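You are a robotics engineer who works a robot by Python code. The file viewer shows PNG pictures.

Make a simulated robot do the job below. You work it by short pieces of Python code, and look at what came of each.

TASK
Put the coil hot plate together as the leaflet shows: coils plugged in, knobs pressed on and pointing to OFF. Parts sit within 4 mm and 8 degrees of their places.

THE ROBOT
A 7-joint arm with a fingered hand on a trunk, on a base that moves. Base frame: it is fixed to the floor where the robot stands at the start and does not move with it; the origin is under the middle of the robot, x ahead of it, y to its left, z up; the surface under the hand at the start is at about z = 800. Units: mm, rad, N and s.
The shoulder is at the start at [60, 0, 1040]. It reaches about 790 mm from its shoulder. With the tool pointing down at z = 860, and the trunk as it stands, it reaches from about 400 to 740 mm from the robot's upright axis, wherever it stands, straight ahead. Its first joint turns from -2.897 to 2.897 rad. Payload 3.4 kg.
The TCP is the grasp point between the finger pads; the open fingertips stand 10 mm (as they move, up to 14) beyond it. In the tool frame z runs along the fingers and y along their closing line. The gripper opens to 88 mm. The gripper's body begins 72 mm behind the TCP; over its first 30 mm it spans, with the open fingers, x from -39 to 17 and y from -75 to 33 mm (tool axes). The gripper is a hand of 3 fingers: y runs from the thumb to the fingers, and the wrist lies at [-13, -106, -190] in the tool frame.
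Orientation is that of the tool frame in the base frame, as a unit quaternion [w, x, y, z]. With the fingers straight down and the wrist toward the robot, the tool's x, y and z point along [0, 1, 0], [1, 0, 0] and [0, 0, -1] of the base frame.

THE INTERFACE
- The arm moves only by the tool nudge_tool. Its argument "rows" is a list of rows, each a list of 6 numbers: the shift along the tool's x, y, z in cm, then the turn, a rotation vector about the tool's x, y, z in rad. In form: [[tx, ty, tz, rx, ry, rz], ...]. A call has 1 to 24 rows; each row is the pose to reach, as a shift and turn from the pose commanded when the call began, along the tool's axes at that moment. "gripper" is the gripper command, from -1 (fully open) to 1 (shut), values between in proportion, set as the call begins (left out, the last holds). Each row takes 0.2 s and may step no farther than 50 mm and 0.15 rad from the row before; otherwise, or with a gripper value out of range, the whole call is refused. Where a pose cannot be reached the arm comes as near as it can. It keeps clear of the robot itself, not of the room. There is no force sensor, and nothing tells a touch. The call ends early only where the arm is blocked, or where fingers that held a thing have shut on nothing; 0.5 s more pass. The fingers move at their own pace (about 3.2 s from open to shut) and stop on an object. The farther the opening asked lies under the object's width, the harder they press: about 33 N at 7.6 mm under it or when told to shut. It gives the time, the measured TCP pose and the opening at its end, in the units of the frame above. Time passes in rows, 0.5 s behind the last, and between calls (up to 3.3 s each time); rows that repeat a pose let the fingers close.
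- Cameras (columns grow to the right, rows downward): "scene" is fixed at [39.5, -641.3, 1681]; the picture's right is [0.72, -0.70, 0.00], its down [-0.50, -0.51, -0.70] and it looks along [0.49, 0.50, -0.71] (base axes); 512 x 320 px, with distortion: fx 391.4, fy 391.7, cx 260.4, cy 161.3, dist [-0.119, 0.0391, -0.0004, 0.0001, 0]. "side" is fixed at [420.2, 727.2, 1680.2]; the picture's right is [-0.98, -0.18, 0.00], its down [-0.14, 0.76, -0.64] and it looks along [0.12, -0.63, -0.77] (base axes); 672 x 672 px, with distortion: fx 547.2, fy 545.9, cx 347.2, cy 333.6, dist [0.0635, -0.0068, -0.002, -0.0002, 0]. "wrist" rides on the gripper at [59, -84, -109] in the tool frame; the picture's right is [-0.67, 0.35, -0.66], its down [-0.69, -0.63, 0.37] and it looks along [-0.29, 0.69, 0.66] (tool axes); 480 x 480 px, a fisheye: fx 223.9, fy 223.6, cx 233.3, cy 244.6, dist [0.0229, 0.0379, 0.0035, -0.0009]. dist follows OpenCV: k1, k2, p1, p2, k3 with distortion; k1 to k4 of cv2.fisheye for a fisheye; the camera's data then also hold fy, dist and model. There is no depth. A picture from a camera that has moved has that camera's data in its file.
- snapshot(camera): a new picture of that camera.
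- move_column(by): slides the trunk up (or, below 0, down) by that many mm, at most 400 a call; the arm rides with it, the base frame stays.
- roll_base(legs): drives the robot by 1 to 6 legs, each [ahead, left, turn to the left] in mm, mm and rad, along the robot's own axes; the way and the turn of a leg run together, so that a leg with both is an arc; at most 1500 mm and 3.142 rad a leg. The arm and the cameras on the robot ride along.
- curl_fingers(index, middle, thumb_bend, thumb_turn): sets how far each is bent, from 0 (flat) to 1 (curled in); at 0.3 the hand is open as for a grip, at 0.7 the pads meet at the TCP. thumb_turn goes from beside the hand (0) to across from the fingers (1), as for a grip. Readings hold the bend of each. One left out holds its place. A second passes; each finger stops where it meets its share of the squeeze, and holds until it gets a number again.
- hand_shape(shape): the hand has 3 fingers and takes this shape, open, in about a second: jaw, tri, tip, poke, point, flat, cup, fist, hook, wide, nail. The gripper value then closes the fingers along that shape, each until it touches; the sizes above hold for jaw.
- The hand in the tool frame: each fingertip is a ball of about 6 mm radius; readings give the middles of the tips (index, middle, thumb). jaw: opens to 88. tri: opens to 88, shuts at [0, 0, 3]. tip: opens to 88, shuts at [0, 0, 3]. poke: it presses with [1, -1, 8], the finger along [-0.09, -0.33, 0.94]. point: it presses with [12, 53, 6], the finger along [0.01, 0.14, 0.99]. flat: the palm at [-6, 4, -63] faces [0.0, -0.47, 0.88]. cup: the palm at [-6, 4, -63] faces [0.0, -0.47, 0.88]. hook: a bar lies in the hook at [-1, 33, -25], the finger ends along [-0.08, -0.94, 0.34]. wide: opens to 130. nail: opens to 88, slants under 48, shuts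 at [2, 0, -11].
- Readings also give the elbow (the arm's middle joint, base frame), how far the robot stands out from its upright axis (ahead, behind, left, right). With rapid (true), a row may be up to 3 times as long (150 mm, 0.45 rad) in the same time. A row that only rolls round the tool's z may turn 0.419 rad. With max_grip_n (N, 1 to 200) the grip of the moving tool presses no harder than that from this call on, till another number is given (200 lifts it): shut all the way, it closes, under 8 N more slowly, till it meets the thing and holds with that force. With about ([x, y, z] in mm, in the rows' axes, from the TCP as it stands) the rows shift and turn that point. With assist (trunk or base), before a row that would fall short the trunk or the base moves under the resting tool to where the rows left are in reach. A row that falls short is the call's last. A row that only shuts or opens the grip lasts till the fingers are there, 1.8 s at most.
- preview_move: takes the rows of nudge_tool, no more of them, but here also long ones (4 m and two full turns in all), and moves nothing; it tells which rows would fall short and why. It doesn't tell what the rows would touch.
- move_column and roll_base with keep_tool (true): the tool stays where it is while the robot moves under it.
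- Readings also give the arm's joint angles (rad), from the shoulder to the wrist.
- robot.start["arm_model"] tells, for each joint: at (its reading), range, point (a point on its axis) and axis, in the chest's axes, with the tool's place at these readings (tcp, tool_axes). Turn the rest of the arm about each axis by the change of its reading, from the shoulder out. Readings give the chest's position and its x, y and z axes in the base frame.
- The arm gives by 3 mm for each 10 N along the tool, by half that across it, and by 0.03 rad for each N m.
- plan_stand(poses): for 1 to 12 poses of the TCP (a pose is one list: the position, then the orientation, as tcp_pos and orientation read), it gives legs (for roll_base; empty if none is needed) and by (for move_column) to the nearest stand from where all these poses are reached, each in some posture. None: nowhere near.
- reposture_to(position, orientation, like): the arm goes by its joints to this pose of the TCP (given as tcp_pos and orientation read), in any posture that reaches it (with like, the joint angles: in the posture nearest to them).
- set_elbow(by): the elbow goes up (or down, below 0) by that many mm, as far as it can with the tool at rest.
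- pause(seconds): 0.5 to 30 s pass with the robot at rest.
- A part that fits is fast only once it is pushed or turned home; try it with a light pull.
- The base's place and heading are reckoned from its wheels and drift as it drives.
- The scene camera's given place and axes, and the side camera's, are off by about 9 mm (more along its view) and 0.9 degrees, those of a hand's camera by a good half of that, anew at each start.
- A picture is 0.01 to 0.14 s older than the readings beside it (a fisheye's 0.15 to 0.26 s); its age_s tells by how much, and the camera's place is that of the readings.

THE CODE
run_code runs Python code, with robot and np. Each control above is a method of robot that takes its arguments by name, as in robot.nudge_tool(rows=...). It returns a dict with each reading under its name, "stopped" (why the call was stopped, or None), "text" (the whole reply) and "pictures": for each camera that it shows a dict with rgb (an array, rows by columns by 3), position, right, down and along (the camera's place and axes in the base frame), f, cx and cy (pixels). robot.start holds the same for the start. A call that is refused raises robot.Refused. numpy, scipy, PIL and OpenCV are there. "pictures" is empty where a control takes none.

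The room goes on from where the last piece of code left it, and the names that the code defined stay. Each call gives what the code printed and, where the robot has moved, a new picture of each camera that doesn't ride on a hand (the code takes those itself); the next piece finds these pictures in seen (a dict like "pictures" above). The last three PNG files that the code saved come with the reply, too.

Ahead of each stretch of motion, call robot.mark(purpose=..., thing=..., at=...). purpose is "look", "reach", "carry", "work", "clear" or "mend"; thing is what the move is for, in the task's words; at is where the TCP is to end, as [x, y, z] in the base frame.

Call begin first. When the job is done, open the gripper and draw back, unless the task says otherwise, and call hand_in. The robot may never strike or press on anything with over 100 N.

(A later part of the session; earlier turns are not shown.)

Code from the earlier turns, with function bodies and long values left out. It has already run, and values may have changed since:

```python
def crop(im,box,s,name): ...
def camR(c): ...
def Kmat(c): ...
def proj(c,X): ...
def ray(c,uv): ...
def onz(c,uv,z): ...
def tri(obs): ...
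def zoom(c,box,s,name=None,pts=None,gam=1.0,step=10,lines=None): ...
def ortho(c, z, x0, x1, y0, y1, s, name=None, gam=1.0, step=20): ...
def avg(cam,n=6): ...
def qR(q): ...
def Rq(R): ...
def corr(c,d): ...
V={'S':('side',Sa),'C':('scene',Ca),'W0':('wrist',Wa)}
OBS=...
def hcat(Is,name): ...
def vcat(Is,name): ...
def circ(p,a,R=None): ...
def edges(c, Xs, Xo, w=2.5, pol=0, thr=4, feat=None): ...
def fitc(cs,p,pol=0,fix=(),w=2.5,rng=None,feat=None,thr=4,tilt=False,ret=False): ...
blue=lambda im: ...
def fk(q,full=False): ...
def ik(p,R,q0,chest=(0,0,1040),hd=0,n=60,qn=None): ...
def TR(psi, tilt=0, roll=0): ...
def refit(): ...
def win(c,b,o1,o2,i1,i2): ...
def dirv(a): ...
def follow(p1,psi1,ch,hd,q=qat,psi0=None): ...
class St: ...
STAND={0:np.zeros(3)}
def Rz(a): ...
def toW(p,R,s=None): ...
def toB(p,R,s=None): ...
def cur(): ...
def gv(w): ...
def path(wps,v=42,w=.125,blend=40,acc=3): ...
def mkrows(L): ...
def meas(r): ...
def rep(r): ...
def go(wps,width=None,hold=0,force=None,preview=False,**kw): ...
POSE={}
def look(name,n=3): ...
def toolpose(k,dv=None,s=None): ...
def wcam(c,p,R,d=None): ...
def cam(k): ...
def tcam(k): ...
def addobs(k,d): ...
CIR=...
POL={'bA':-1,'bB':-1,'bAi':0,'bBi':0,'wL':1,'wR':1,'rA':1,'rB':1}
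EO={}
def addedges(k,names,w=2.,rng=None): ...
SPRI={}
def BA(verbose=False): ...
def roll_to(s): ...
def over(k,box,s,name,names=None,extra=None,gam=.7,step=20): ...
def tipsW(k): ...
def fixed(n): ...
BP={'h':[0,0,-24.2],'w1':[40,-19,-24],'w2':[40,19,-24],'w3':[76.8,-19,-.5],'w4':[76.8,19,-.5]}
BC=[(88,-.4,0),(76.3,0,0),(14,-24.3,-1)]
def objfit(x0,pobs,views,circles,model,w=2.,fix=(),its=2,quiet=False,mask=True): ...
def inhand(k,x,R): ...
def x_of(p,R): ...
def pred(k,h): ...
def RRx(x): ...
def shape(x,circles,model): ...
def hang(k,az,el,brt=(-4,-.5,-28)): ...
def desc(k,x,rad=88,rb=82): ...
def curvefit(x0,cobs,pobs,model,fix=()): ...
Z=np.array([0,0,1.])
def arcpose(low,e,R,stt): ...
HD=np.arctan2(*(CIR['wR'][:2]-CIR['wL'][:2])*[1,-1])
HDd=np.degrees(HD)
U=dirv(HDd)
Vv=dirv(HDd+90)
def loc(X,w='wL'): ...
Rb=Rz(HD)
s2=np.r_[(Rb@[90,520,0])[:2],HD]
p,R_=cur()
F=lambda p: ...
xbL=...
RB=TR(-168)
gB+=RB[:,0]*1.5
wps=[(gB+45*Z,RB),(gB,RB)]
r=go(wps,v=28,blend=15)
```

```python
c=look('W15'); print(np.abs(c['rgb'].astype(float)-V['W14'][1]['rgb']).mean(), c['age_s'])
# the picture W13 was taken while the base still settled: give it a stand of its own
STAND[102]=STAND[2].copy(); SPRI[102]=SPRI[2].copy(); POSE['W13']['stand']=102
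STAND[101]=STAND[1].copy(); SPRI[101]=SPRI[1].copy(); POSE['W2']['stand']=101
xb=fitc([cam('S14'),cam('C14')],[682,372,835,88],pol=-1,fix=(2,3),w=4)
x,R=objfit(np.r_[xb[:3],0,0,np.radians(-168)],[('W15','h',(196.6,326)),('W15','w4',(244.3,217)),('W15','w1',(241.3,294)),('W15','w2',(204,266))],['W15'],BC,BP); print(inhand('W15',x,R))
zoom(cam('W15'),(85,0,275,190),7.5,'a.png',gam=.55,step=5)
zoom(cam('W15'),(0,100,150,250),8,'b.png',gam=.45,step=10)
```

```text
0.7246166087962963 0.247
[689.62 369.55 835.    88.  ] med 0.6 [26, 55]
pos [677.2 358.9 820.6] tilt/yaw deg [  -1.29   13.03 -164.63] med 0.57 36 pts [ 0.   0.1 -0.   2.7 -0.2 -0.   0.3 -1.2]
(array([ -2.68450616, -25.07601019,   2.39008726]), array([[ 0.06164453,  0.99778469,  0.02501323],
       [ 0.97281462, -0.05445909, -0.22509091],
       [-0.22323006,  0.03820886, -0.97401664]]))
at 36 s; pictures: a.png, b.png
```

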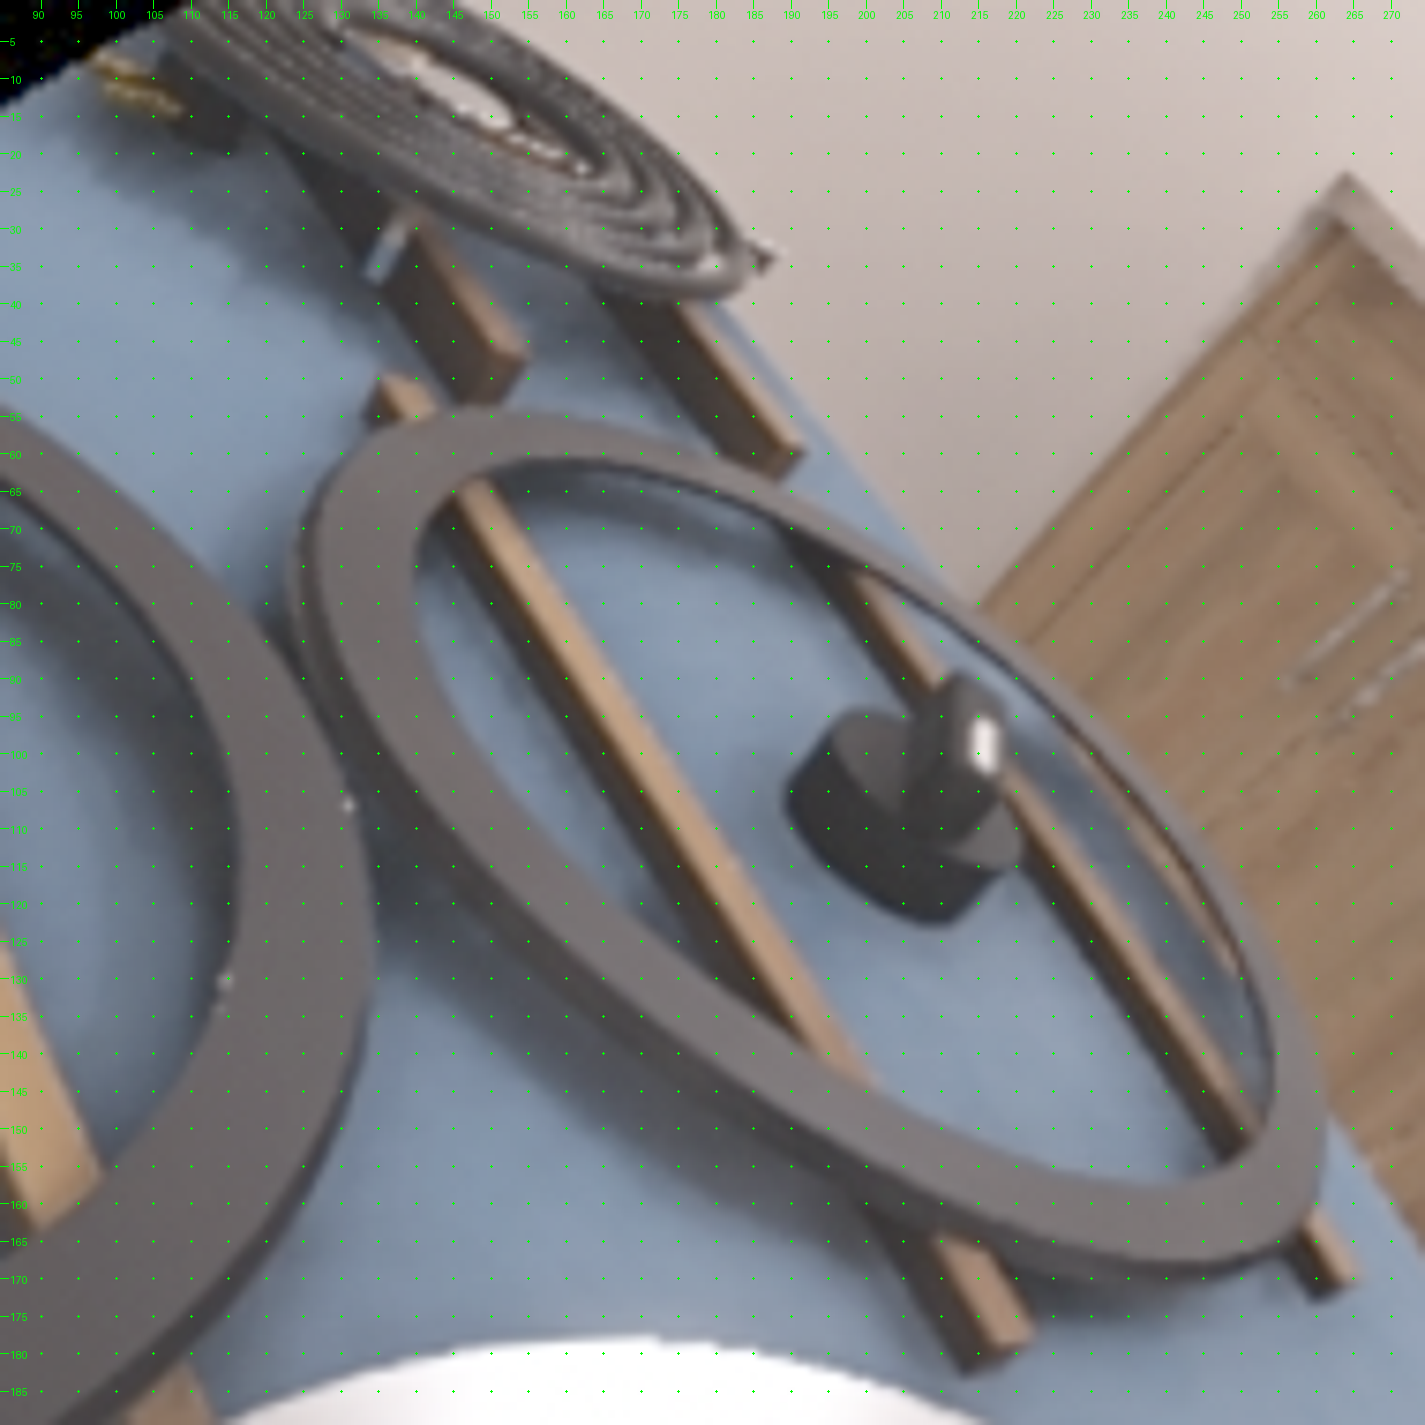

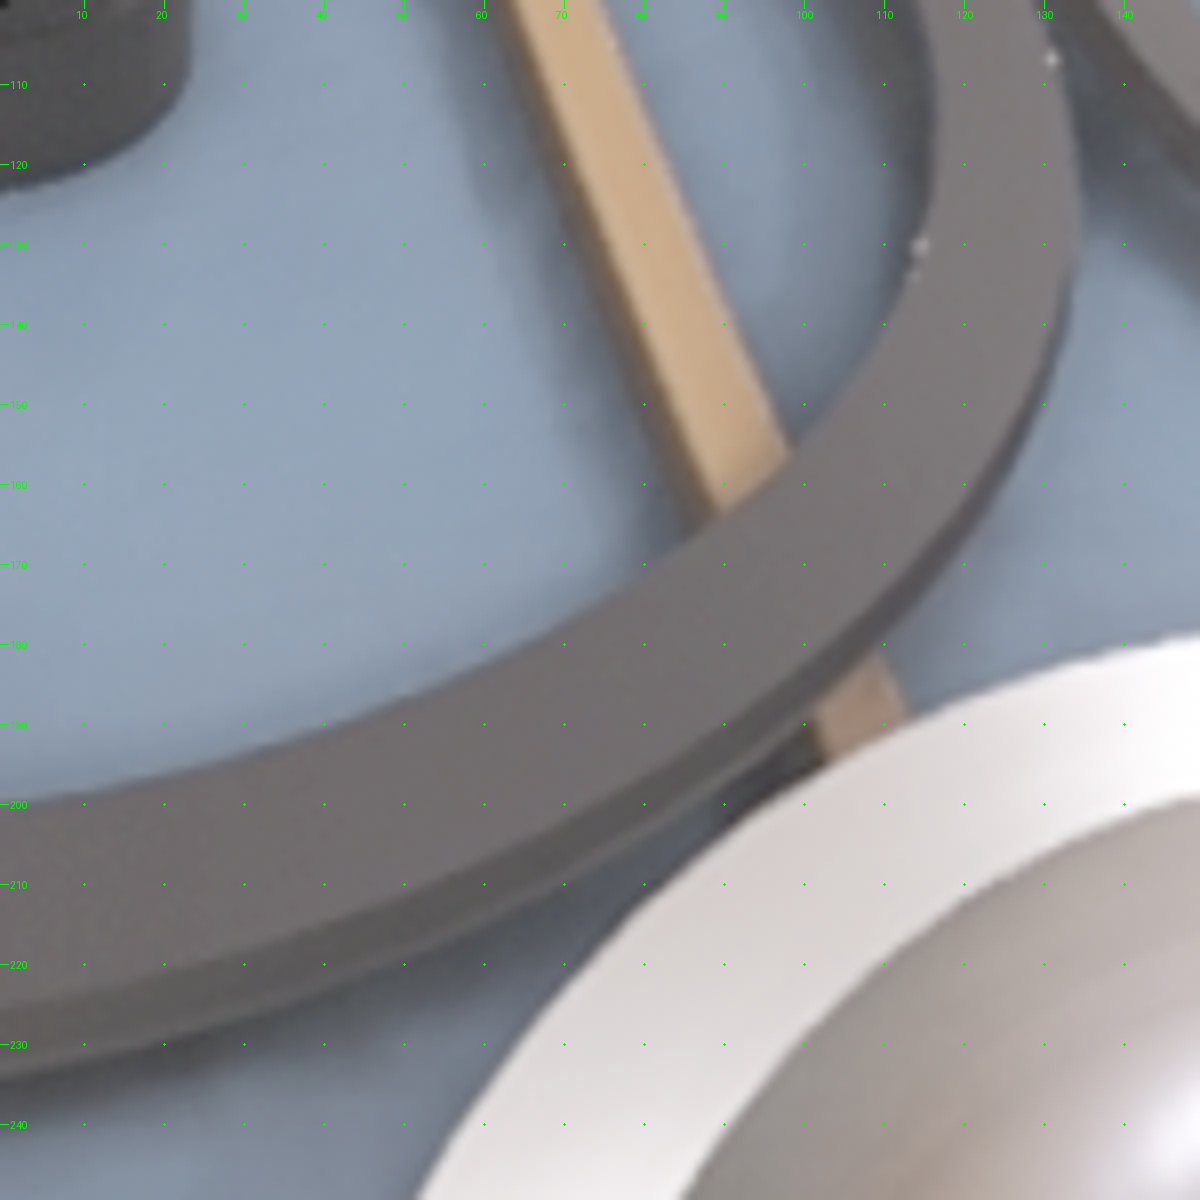

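```python
addobs('W15',{'kA':(215.8,98.7),'spA1':(134,36.6),'spA0':(188.3,33.3),'medA':(147.5,12.3)})
BA(); addedges('W15',['rA','rB']); BA()
x=curvefit(np.r_[680,375,835,0,0,np.radians(-168)],[('W15',(88,0),[(30,330),(170,178),(310,350),(80,447),(100,196.5)]),('W15',(76.3,0),[(62.5,325),(180,195.5),(190,473),(301.5,350)])],[('W15','h',(196.6,326)),('W15','w4',(244.3,217)),('W15','w1',(241.3,294))],BP)
x,R=objfit(x,[('W15','w4',(244.3,217)),('W15','w1',(241.3,294))],['W15'],BC,BP); print(inhand('W15',x,R)); print(((tipsW('W15')-x[:3])@R).round(1))
xb=fitc([cam('S14'),cam('C14')],np.r_[x[:2],835,88],pol=-1,fix=(2,3),w=2)
over('W15',(0,0,400,480),3,'a.png',names=['rA','rB'],extra=shape(x,BC,BP)); xB=x.copy()
```

```text
side [-2.9363  1.863  -1.3357 -0.0068  0.001  -0.002 ]
scene [ 0.4728 -3.3669  6.1259  0.0097  0.0008 -0.0037]
wrist [ 1.7505 -4.4527  4.9772  0.0015 -0.0051  0.0027]
W3 [ 0.5069  0.5088 -0.8615  0.0004  0.0003 -0.0011] res [0.1, 0.1, 0.1, 0.2]
W8 [-0.1814 -0.3792 -1.1873  0.0011  0.0018 -0.0023] res [0.1, 0.1, 0.0, 0.2, 0.4, 0.1, 0.2, 0.0, 0.0]
W9 [-1.7889  0.3425 -0.3874  0.001   0.0043 -0.001 ] res [0.3, 0.1]
W12 [-0.0881  0.3292 -1.7822 -0.0011 -0.0017 -0.0012] res [0.1, 1.1, 0.2, 0.1, 0.1, 0.1, 0.2, 0.0, 0.1, 0.2, 0.2]
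W13 [-0.48    0.0786 -2.0277 -0.0001  0.0006 -0.002 ] res [0.2, 0.1, 0.1, 0.3, 0.2]
W15 [-1.2555 -0.3134 -0.7254 -0.0029  0.001   0.0012] res [0.6, 0.1, 3.1, 0.3]
{0: [0.0, 0.0, 0.0], 1: [100.7027, 56.1823, -0.1433], 2: [158.9119, 494.87, -0.1421], 102: [163.0561, 492.6978, -0.1514], 101: [100.2243, 56.1068, -0.1443]}
{'bA': [552.8, 395.3, 835.0, 88.0], 'bB': [733.5, 369.7, 834.9, 87.9], 'bAi': [552.8, 395.5, 835.2, 76.2], 'bBi': [733.2, 369.8, 835.3, 76.3], 'wL': [560.7, -242.8, 871.0, 79.9], 'wR': [527.1, -474.2, 871.0, 79.9], 'rA': [518.8, 198.2, 818.2, 93.9], 'rB': [708.3, 170.6, 818.2, 93.9]}
side [-3.0396  1.8688 -1.3965 -0.0067  0.0011 -0.0021]
scene [ 0.3481 -3.6341  6.0928  0.0095  0.0009 -0.0038]
wrist [ 1.7475 -4.4272  4.9812  0.0016 -0.0051  0.0027]
W3 [ 0.5122  0.5012 -0.8879  0.0003  0.0004 -0.0011] res [0.1, 0.1, 0.1, 0.2]
W8 [-0.1786 -0.3753 -1.1678  0.0011  0.0018 -0.0022] res [0.1, 0.1, 0.0, 0.2, 0.4, 0.1, 0.2, 0.0, 0.0]
W9 [-1.8     0.3371 -0.3585  0.001   0.0043 -0.001 ] res [0.3, 0.1]
W12 [-0.0935  0.3391 -1.7399 -0.0011 -0.0018 -0.0012] res [0.1, 1.1, 0.2, 0.1, 0.1, 0.1, 0.2, 0.0, 0.1, 0.2, 0.2]
W13 [-0.48    0.0784 -2.0748  0.0001  0.0005 -0.002 ] res [0.2, 0.1, 0.1, 0.3, 0.2]
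W15 [-1.2548 -0.3126 -0.7285 -0.0043  0.0012  0.0012] res [0.7, 0.1, 3.0, 0.2]
{0: [0.0, 0.0, 0.0], 1: [100.6989, 56.1924, -0.1433], 2: [159.8103, 495.7427, -0.1429], 102: [163.0526, 492.5484, -0.1511], 101: [100.2232, 56.1095, -0.1443]}
{'bA': [552.8, 395.3, 834.9, 88.0], 'bB': [733.5, 369.7, 834.9, 87.9], 'bAi': [552.9, 395.5, 835.2, 76.2], 'bBi': [733.3, 369.8, 835.2, 76.3], 'wL': [560.7, -242.8, 871.0, 79.9], 'wR': [527.1, -474.2, 871.0, 79.9], 'rA': [518.8, 198.1, 818.0, 93.9], 'rB': [708.3, 170.5, 818.0, 93.9]}
curvefit [675.3 360.6 835.6] [  -0.3    0.2 -167.7] [ 1.3 -0.7 -0.1 -0.1 -0.9  0.9 -0.2 -0.2 -0.   6.3 -0.7 -0.   0.9 -1.4  0.3]
pos [675.5 360.8 836.1] tilt/yaw deg [  -0.3    -0.07 -167.55] med 0.18 129 pts [-0.   0.  -0.7  1.2]
(array([  2.99162181, -25.42231004, -13.89108669]), array([[-0.00169118,  0.99999681, -0.00187482],
       [ 0.99999496,  0.00169622,  0.00268539],
       [ 0.00268857, -0.00187026, -0.99999464]]))
[[ 47.2   2.  -17. ]
 [ 47.4 -11.1 -17.1]
 [  3.2  -3.2 -15.8]]
[679.2  359.89 835.    88.  ] med 0.12 [72, 100]
at 36 s; pictures: a.png
```

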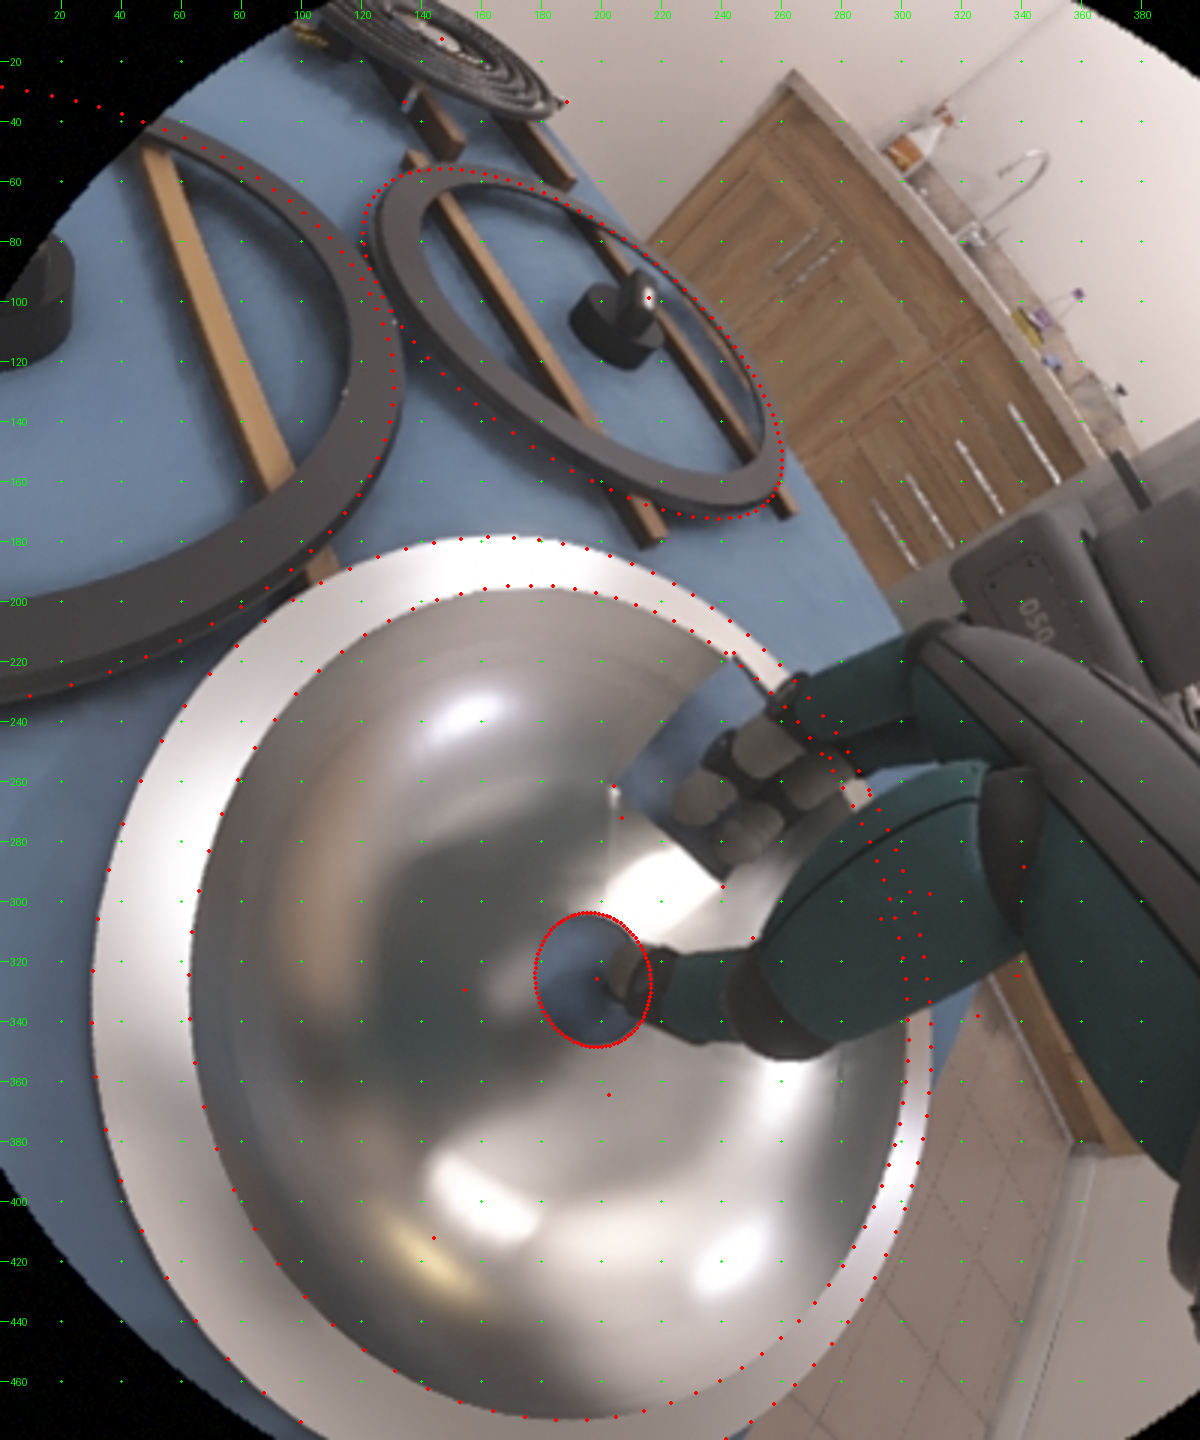

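```python
del OBS['spA1']['W15']; EO.pop(('W15','rA')); EO.pop(('W15','rB'))
CIR['bC']=np.r_[xB[:3]-[0,0,.4],88]; POL['bC']=-1; addedges('W15',['bC'])
CIR['bC']=xb[:4].copy(); addedges('S14',['bC']); addedges('C14',['bC']); BA()
xB,R=objfit(pred('W15',(np.array([3,-25.4,-13.9]),np.array([[0,1,0],[1,0,0],[0,0,-1.]]))),[('W15','w4',(244.3,217)),('W15','w1',(241.3,294))],['W15'],BC,BP)
RB=TR(-167.5); gB=xB[:3]+82.3*R[:,0]+RB[:,0]*1.5; gB[2]=823
robot.mark(purpose='mend',thing='second drip bowl',at=F(gB))
p,_=cur()
wps=[(p+38*Z,RB),(gB+38*Z,RB),(gB,RB)]
r=go(wps,v=18,blend=14,acc=2)
look('W16')
over('W16',(0,180,400,480),3.5,'a.png',names=['bC'],extra=shape(xB,BC,BP))
```

```text
Traceback (most recent call last):
  File "code39", line 2, in <module>
    del OBS['spA1']['W15']; EO.pop(('W15','rA')); EO.pop(('W15','rB'))
                                                  ~~~~~~^^^^^^^^^^^^^^
KeyError: ('W15', 'rB')
at 36 s; pictures: none, as the robot has not moved
```

```python
CIR['bC']=np.r_[xB[:3]-[0,0,.4],88]; POL['bC']=-1; addedges('W15',['bC'])
CIR['bC']=xb[:4].copy(); addedges('S14',['bC']); addedges('C14',['bC']); BA()
xB,R=objfit(pred('W15',(np.array([3,-25.4,-13.9]),np.array([[0,1,0],[1,0,0],[0,0,-1.]]))),[('W15','w4',(244.3,217)),('W15','w1',(241.3,294))],['W15'],BC,BP)
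RB=TR(-167.5); gB=xB[:3]+82.3*R[:,0]+RB[:,0]*1.5; gB[2]=823
assert np.linalg.norm(xB[:2]-[679,360])<4
robot.mark(purpose='mend',thing='second drip bowl',at=F(gB))
p,_=cur()
wps=[(p+38*Z,RB),(gB+38*Z,RB),(gB,RB)]
r=go(wps,v=18,blend=14,acc=2)
look('W16')
over('W16',(0,180,400,480),3.5,'a.png',names=['bC'],extra=shape(xB,BC,BP))
```

```text
side [-2.9972  1.5075 -1.5433 -0.0071  0.0011 -0.0022]
scene [ 0.5718 -3.4854  6.7561  0.0097  0.0006 -0.004 ]
wrist [ 1.6106 -4.4143  4.915   0.0019 -0.0044  0.0022]
W3 [ 0.5381  0.4498 -0.8232  0.0002  0.0009 -0.0011] res [0.1, 0.1, 0.1, 0.2]
W8 [-0.1608 -0.2739 -1.1138  0.0014  0.0018 -0.0022] res [0.1, 0.1, 0.0, 0.2, 0.4, 0.1, 0.2, 0.0, 0.0]
W9 [-1.8147  0.3349 -0.3877  0.0011  0.0043 -0.001 ] res [0.3, 0.0]
W12 [-0.1354  0.2946 -1.3109  0.0002 -0.0008 -0.001 ] res [0.1, 0.1, 0.1, 0.1, 0.1, 0.1, 0.2, 0.0, 0.1, 0.3, 0.1]
W13 [-0.48    0.0787 -1.9541 -0.0002  0.0005 -0.002 ] res [0.2, 0.1, 0.1, 0.3, 0.2]
W15 [-1.2513 -0.3096 -1.1692 -0.0022  0.0029  0.0012] res [0.2, 0.2, 0.2]
{0: [0.0, 0.0, 0.0], 1: [100.645, 56.3406, -0.1434], 2: [164.1367, 498.5792, -0.1491], 102: [163.0617, 492.8521, -0.1515], 101: [100.1566, 56.1918, -0.1443]}
{'bA': [552.7, 395.3, 835.0, 88.0], 'bB': [733.5, 369.8, 835.0, 87.9], 'bAi': [552.8, 395.6, 835.3, 76.2], 'bBi': [733.2, 369.9, 835.3, 76.3], 'wL': [560.7, -242.5, 871.2, 79.9], 'wR': [527.2, -473.8, 871.2, 79.9], 'rA': [518.7, 198.2, 818.3, 93.9], 'rB': [708.2, 170.7, 818.3, 93.9], 'bC': [678.9, 360.2, 835.4, 88.0]}
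pos [679.  360.4 835.6] tilt/yaw deg [  -0.14    0.05 -167.89] med 0.2 129 pts [-0.   0.  -0.7  1.2]
t 38.9 stop None cmdW [598.9 341.7 823. ] meas-cmd [-1.3  0.4 -3.2] [-0.001  0.003 -0.004] w 31.9 tips [[4.9, 21.7, 3.2], [-8.2, 21.9, 3.4], [-0.2, -22.3, 1.9]] q [-0.426, 1.08, -0.81, 1.349, 0.337, 1.515, 2.402] chest [168.8, 495.0, 1039.5]
at 39 s; pictures: scene, side, a.png
```

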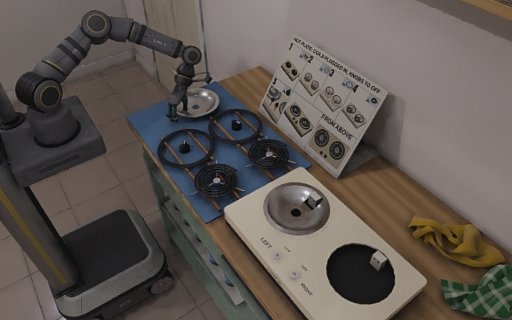

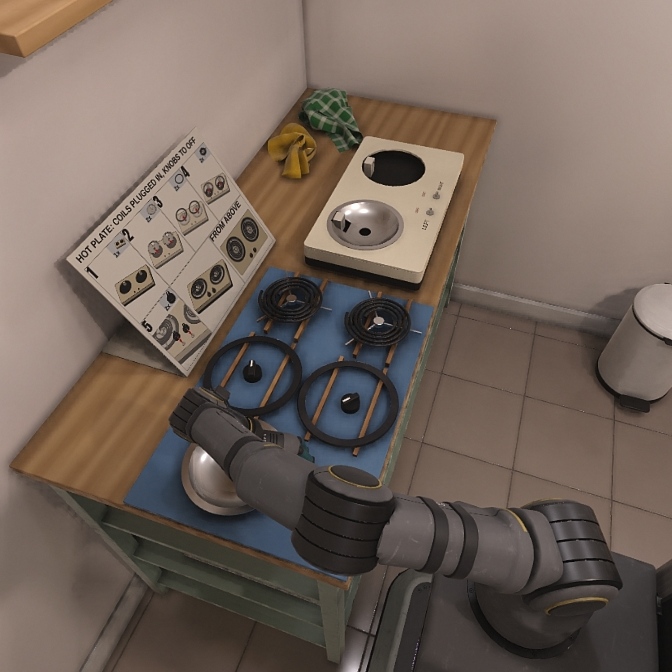

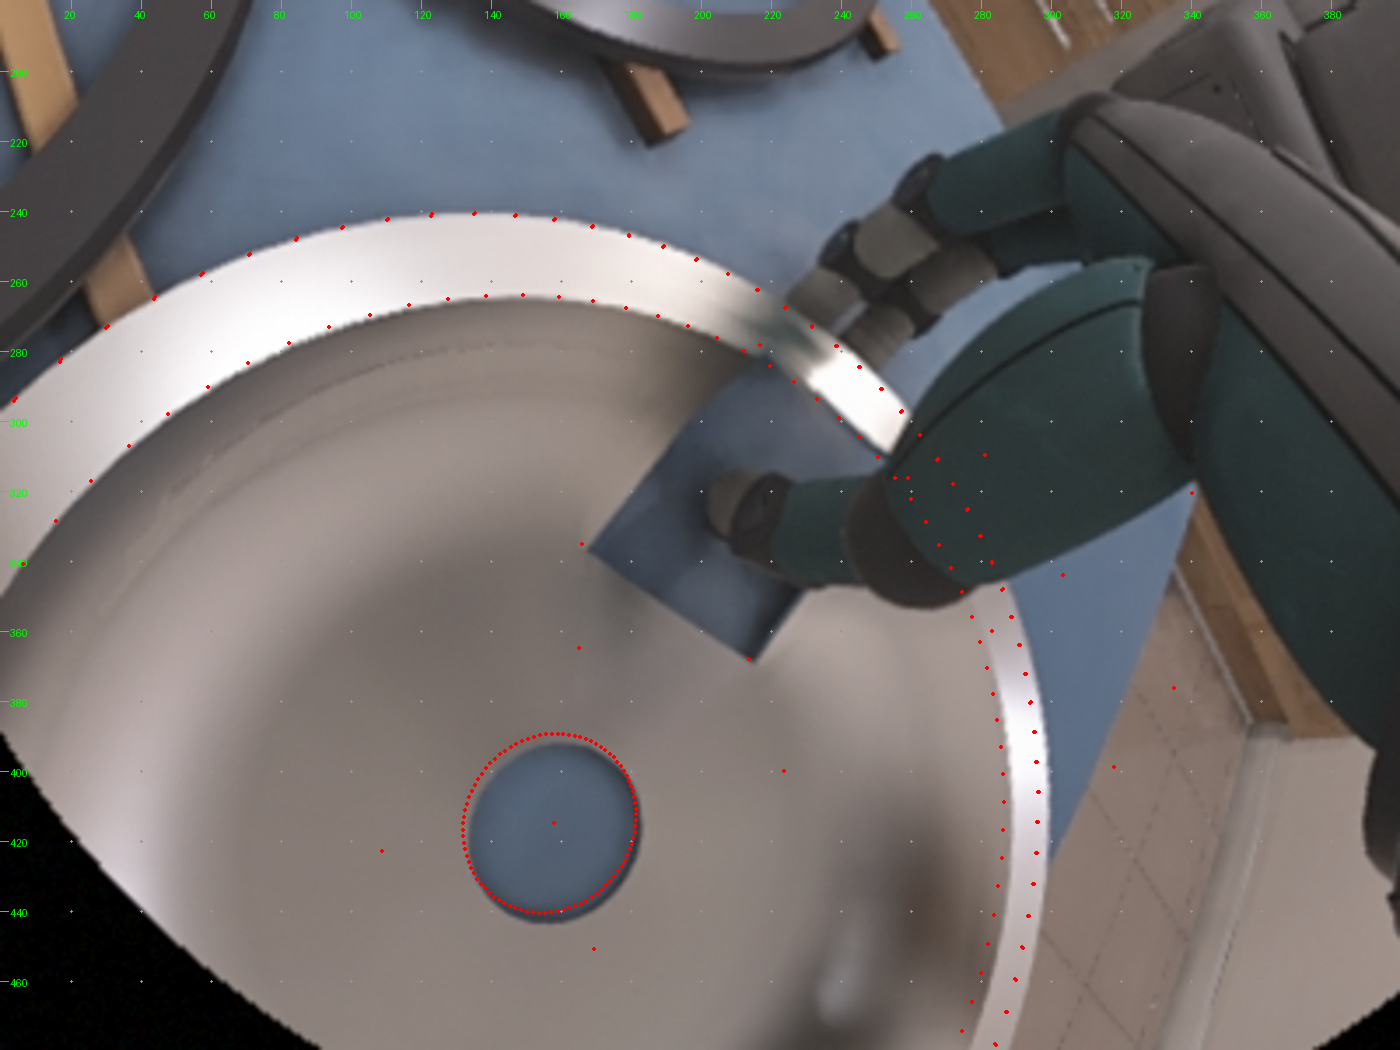

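```python
addedges('W16',['bC'],w=3)
robot.mark(purpose='reach',thing='second drip bowl',at=F(gB))
r=go([],width=0,hold=3)
look('W17'); zoom(cam('W17'),(0,180,400,480),2.5,'a.png',gam=.7,step=20)
s3=np.r_[(Rb@[90,-70,0])[:2],HD]
Rq1=TR(HDd-19); stt=np.array([-1,1,-29.]); lowR=CIR['wR'][:3]-96*U
ppR=arcpose(lowR,80,Rq1,stt)[0]+38*Z
pr,Rr=toW(*toB(ppR,Rq1,s3))
d=dirv(-157)
wps=[(gB+60*Z-10*d,RB),(gB+110*Z-45*d,TR(-163)),(gB+160*Z-55*d,TR(-152)),(gB+225*Z-40*d-30*Vv,TR(-115)),(pr,Rr)]
go(wps,preview=True,v=30,w=.14,blend=25)
```

```text
t 41.4 stop None cmdW [598.9 341.7 823. ] meas-cmd [-2.  -0.1 -1.8] [-0.001  0.003 -0.004] w 0.0 tips [[4.7, -4.3, 0.7], [-8.3, 0.8, -0.3], [-1.9, -0.9, -0.8]] q [-0.426, 1.08, -0.81, 1.349, 0.337, 1.517, 2.403] chest [168.8, 495.0, 1039.5]
24 every row is in reach
fingertips at the last pose, as now bent (base frame): [[544.0, 118.0, 1046.0], [543.0, 105.0, 1047.0], [544.0, 111.0, 1047.0]]
at 41 s; pictures: scene, side, a.png
```

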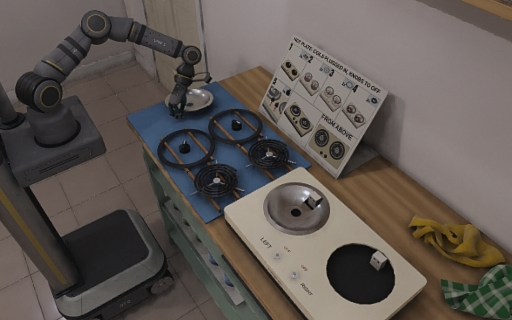

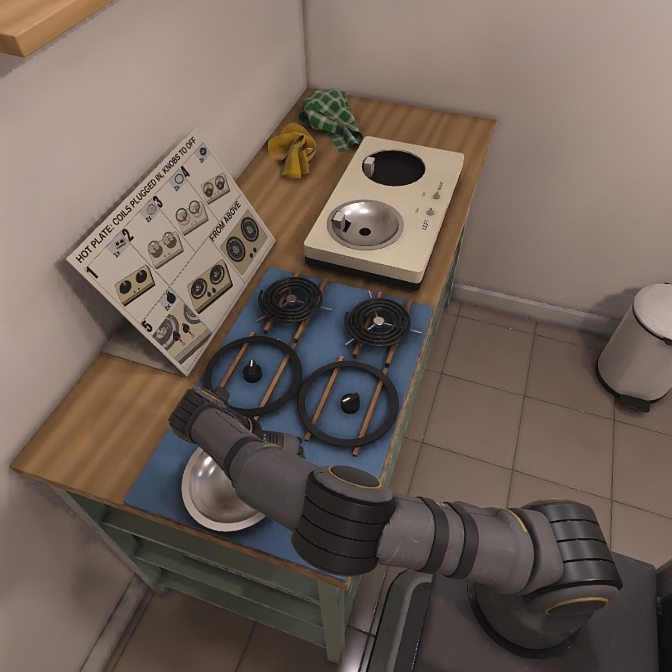

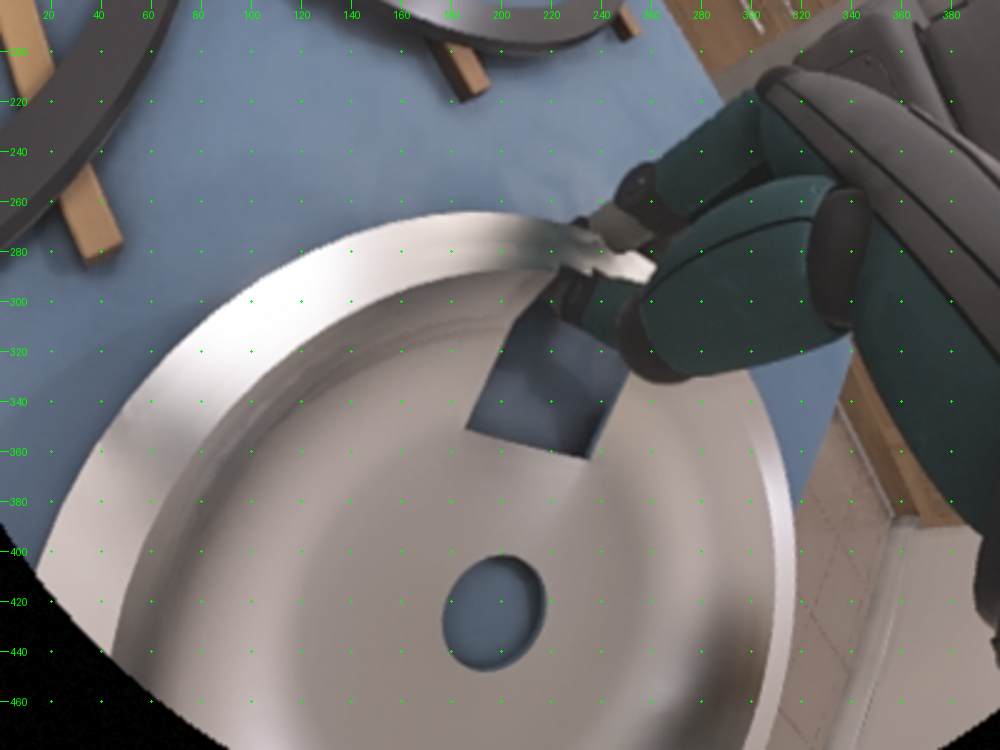

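```python
robot.mark(purpose='carry',thing='second drip bowl',at=F(CIR['wR'][:3]+80*U+16*Z))
r=go([(gB+50*Z-6*d,RB)],v=18,acc=2)
look('W18'); fixed('18')
hcat([zoom(cam('W18'),(0,180,400,480),2.5,None,gam=.7,step=20),zoom(cam('C18'),(155,55,230,130),8,None,gam=.7)],'a.png')
```

```text
t 42.8 stop None cmdW [604.4 344.  873. ] meas-cmd [-1.8  0.5 -2.2] [-0.001  0.003 -0.004] w 0.0 tips [[3.7, -7.9, -1.4], [-9.7, 1.7, 1.4], [-2.4, 3.1, -1.4]] q [-0.445, 0.993, -0.85, 1.326, 0.291, 1.618, 2.393] chest [168.9, 495.1, 1039.5]
at 43 s; pictures: scene, side, a.png
```

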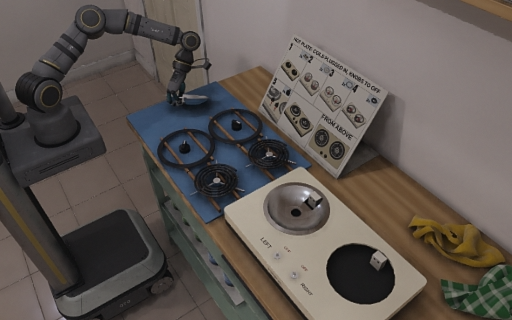

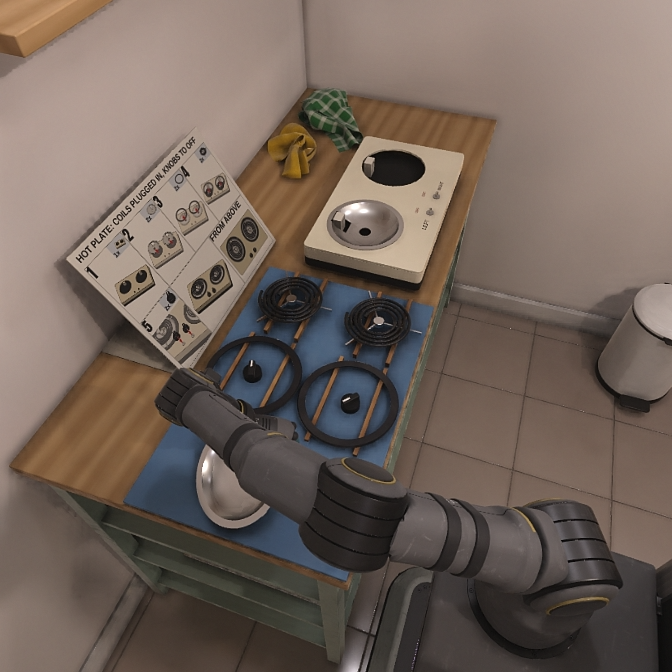

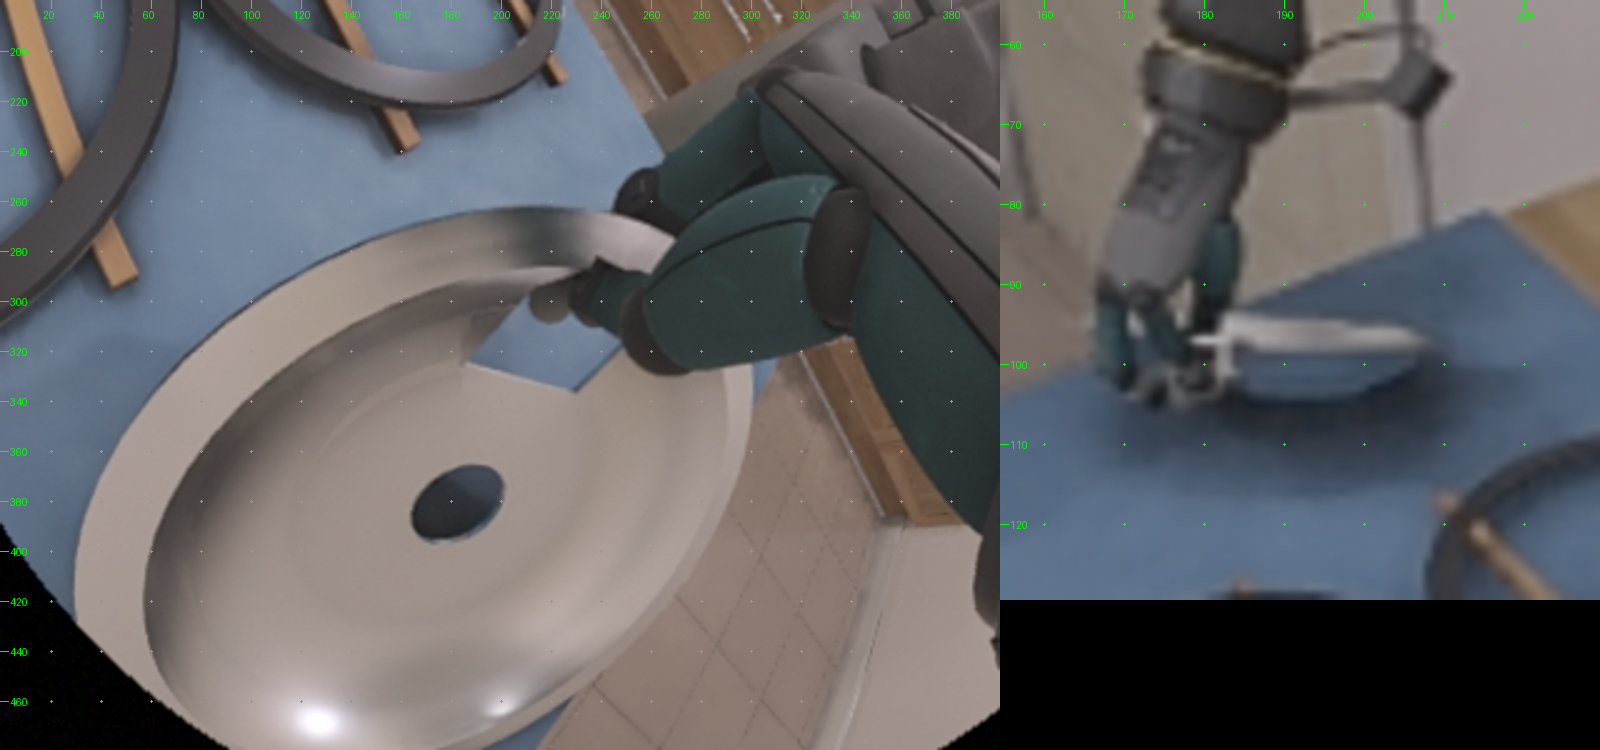

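```python
r=go(wps[1:],v=30,w=.14,blend=25)
look('W19'); fixed('19')
print(r['fingertips'])
assert not r['stopped']
zoom(cam('W19'),(0,180,400,480),2.5,'a.png',gam=.7,step=20)
```

```text
t 47.8 stop None cmdW [ 544.1  115.9 1048.9] meas-cmd [-2.2  0.5 -1. ] [-0.001 -0.006  0.   ] w 0.0 tips [[3.7, -7.9, -1.4], [-9.7, 1.7, 1.4], [-2.8, 3.7, -2.2]] q [0.229, 0.286, -0.726, 1.613, 0.709, 0.843, -0.906] chest [168.9, 494.8, 1039.3]
[[3.7, -7.9, -1.4], [-9.7, 1.7, 1.4], [-2.8, 3.7, -2.2]]
at 48 s; pictures: scene, side, a.png
```

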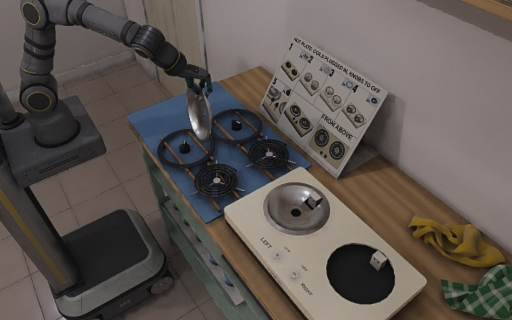

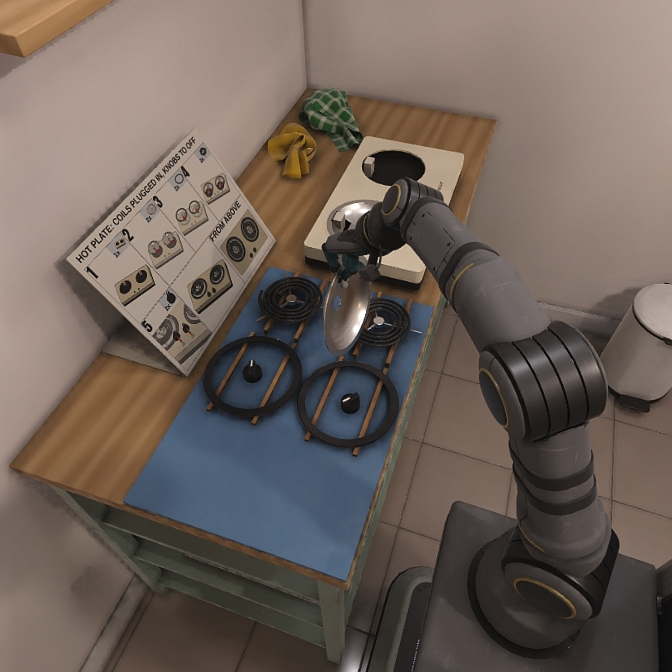

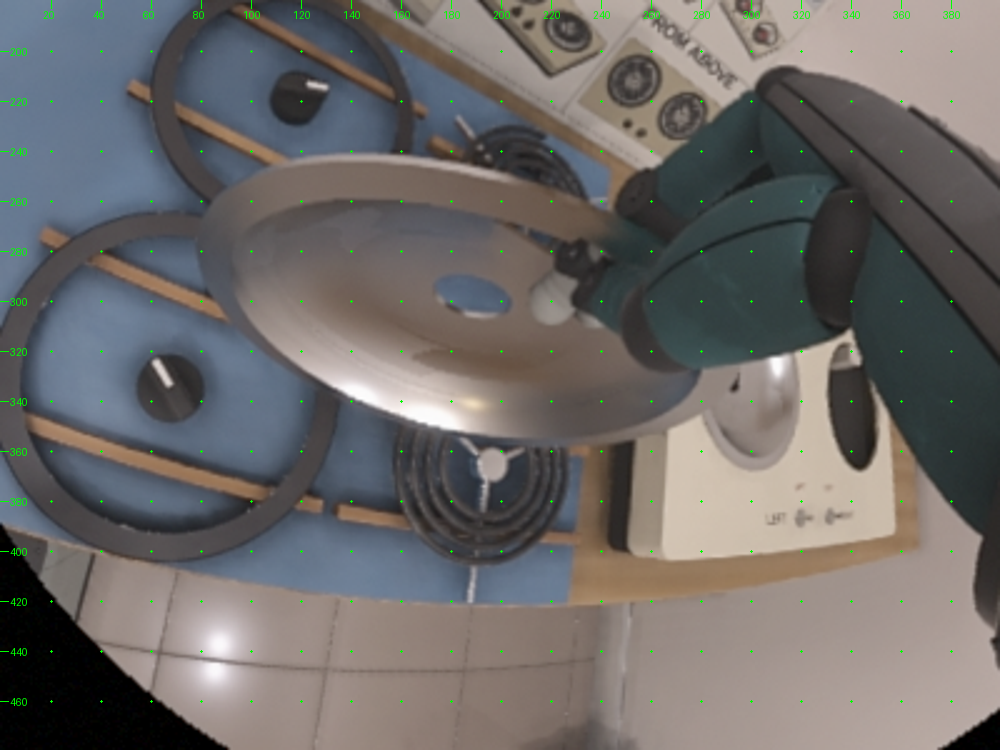

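```python
addobs('W19',{'kA':(64.5,328.2),'kB':(126.3,213.2),'medA':(196.5,364.3)})
BA()
print(STAND[2], (np.r_[STAND[2][:2],0]@Rb))
assert abs(STAND[2][2]+.148)<.01
r=roll_to(s3)
```

```text
side [-2.9284  1.2218 -2.0882 -0.0073  0.0009 -0.0023]
scene [ 0.48   -3.593   6.4458  0.0097  0.0007 -0.0041]
wrist [ 1.5801 -4.5025  4.8989  0.002  -0.0046  0.0024]
W9 [-1.8326  0.2969 -0.2885  0.001   0.0044 -0.0009] res [0.3, 0.1]
W12 [-0.1137  0.4064 -1.2707  0.0005 -0.0008 -0.0009] res [0.0, 0.1, 0.1, 0.1, 0.1, 0.1, 0.2, 0.0, 0.1, 0.3, 0.1]
W13 [-0.4799  0.0789 -1.853  -0.0001  0.0004 -0.002 ] res [0.2, 0.1, 0.1, 0.3, 0.2]
W15 [-1.2916 -0.1475 -0.996  -0.0021  0.0032  0.0043] res [0.4, 0.2, 0.3]
W16 [-0.5607 -0.4138 -1.6403 -0.0009  0.0012 -0.0018] res []
W19 [-0.8042  0.5748 -0.5985  0.0008 -0.0023 -0.0027] res [0.5, 0.6, 0.1]
{0: [0.0, 0.0, 0.0], 1: [100.741, 56.3917, -0.1433], 2: [164.9616, 500.605, -0.153], 102: [163.238, 493.1307, -0.1515], 101: [100.3351, 56.2037, -0.1441]}
{'bA': [552.8, 395.5, 835.1, 88.0], 'bB': [733.6, 370.0, 835.0, 87.9], 'bAi': [552.9, 395.7, 835.3, 76.2], 'bBi': [733.4, 370.1, 835.4, 76.3], 'wL': [560.8, -242.5, 871.2, 79.9], 'wR': [527.3, -473.9, 871.2, 79.9], 'rA': [518.8, 198.3, 818.3, 93.9], 'rB': [708.4, 170.8, 818.3, 93.9], 'bC': [679.1, 360.4, 835.6, 88.0]}
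[164.96158865 500.60500462  -0.15300487] [ 91.402136   519.09858979   0.        ]
[ 79.02110056 -82.19285654  -0.14402666] [168.3   496.     -0.151] [79.9, -88.8, -0.154] [0.9888, -0.1493, 0.0004]
t 51.3 stop None cmdW [ 461.  -463.  1048.9] meas-cmd [-0.1  0.9 -2.6] [-0.    -0.003 -0.001] w 0.0 tips [[3.7, -7.9, -1.4], [-9.7, 1.7, 1.4], [-2.8, 3.7, -2.2]] q [0.229, 0.286, -0.726, 1.614, 0.709, 0.843, -0.906] chest [83.6, -89.2, 1040.7]
at 51 s; pictures: scene, side
```

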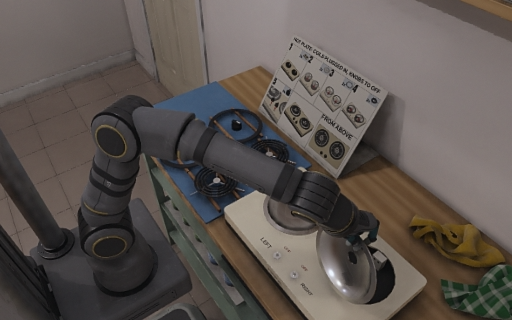

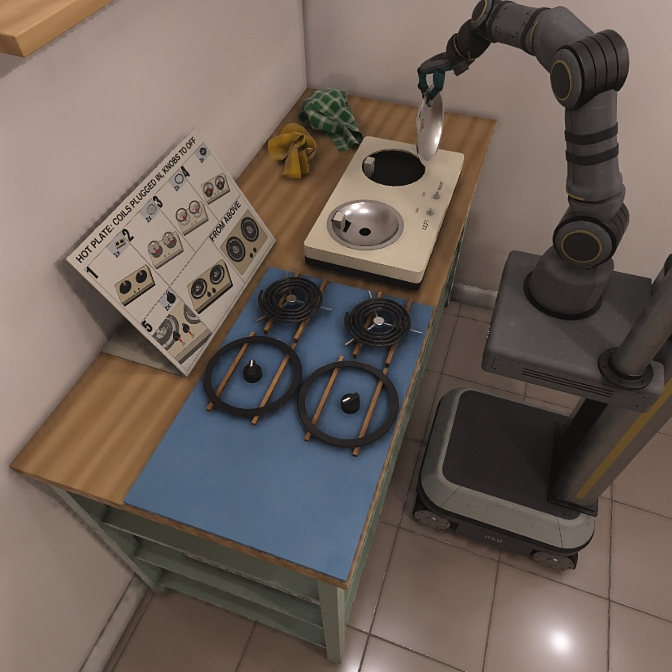

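```python
c=look('W20'); fixed('20'); print(c['position'],c['age_s'])
over('W20',(0,100,400,480),3.5,'a.png',names=['wR'],step=10)
```

```text
[ 414.  -380.3 1157.5] 0.25
at 51 s; pictures: a.png
```

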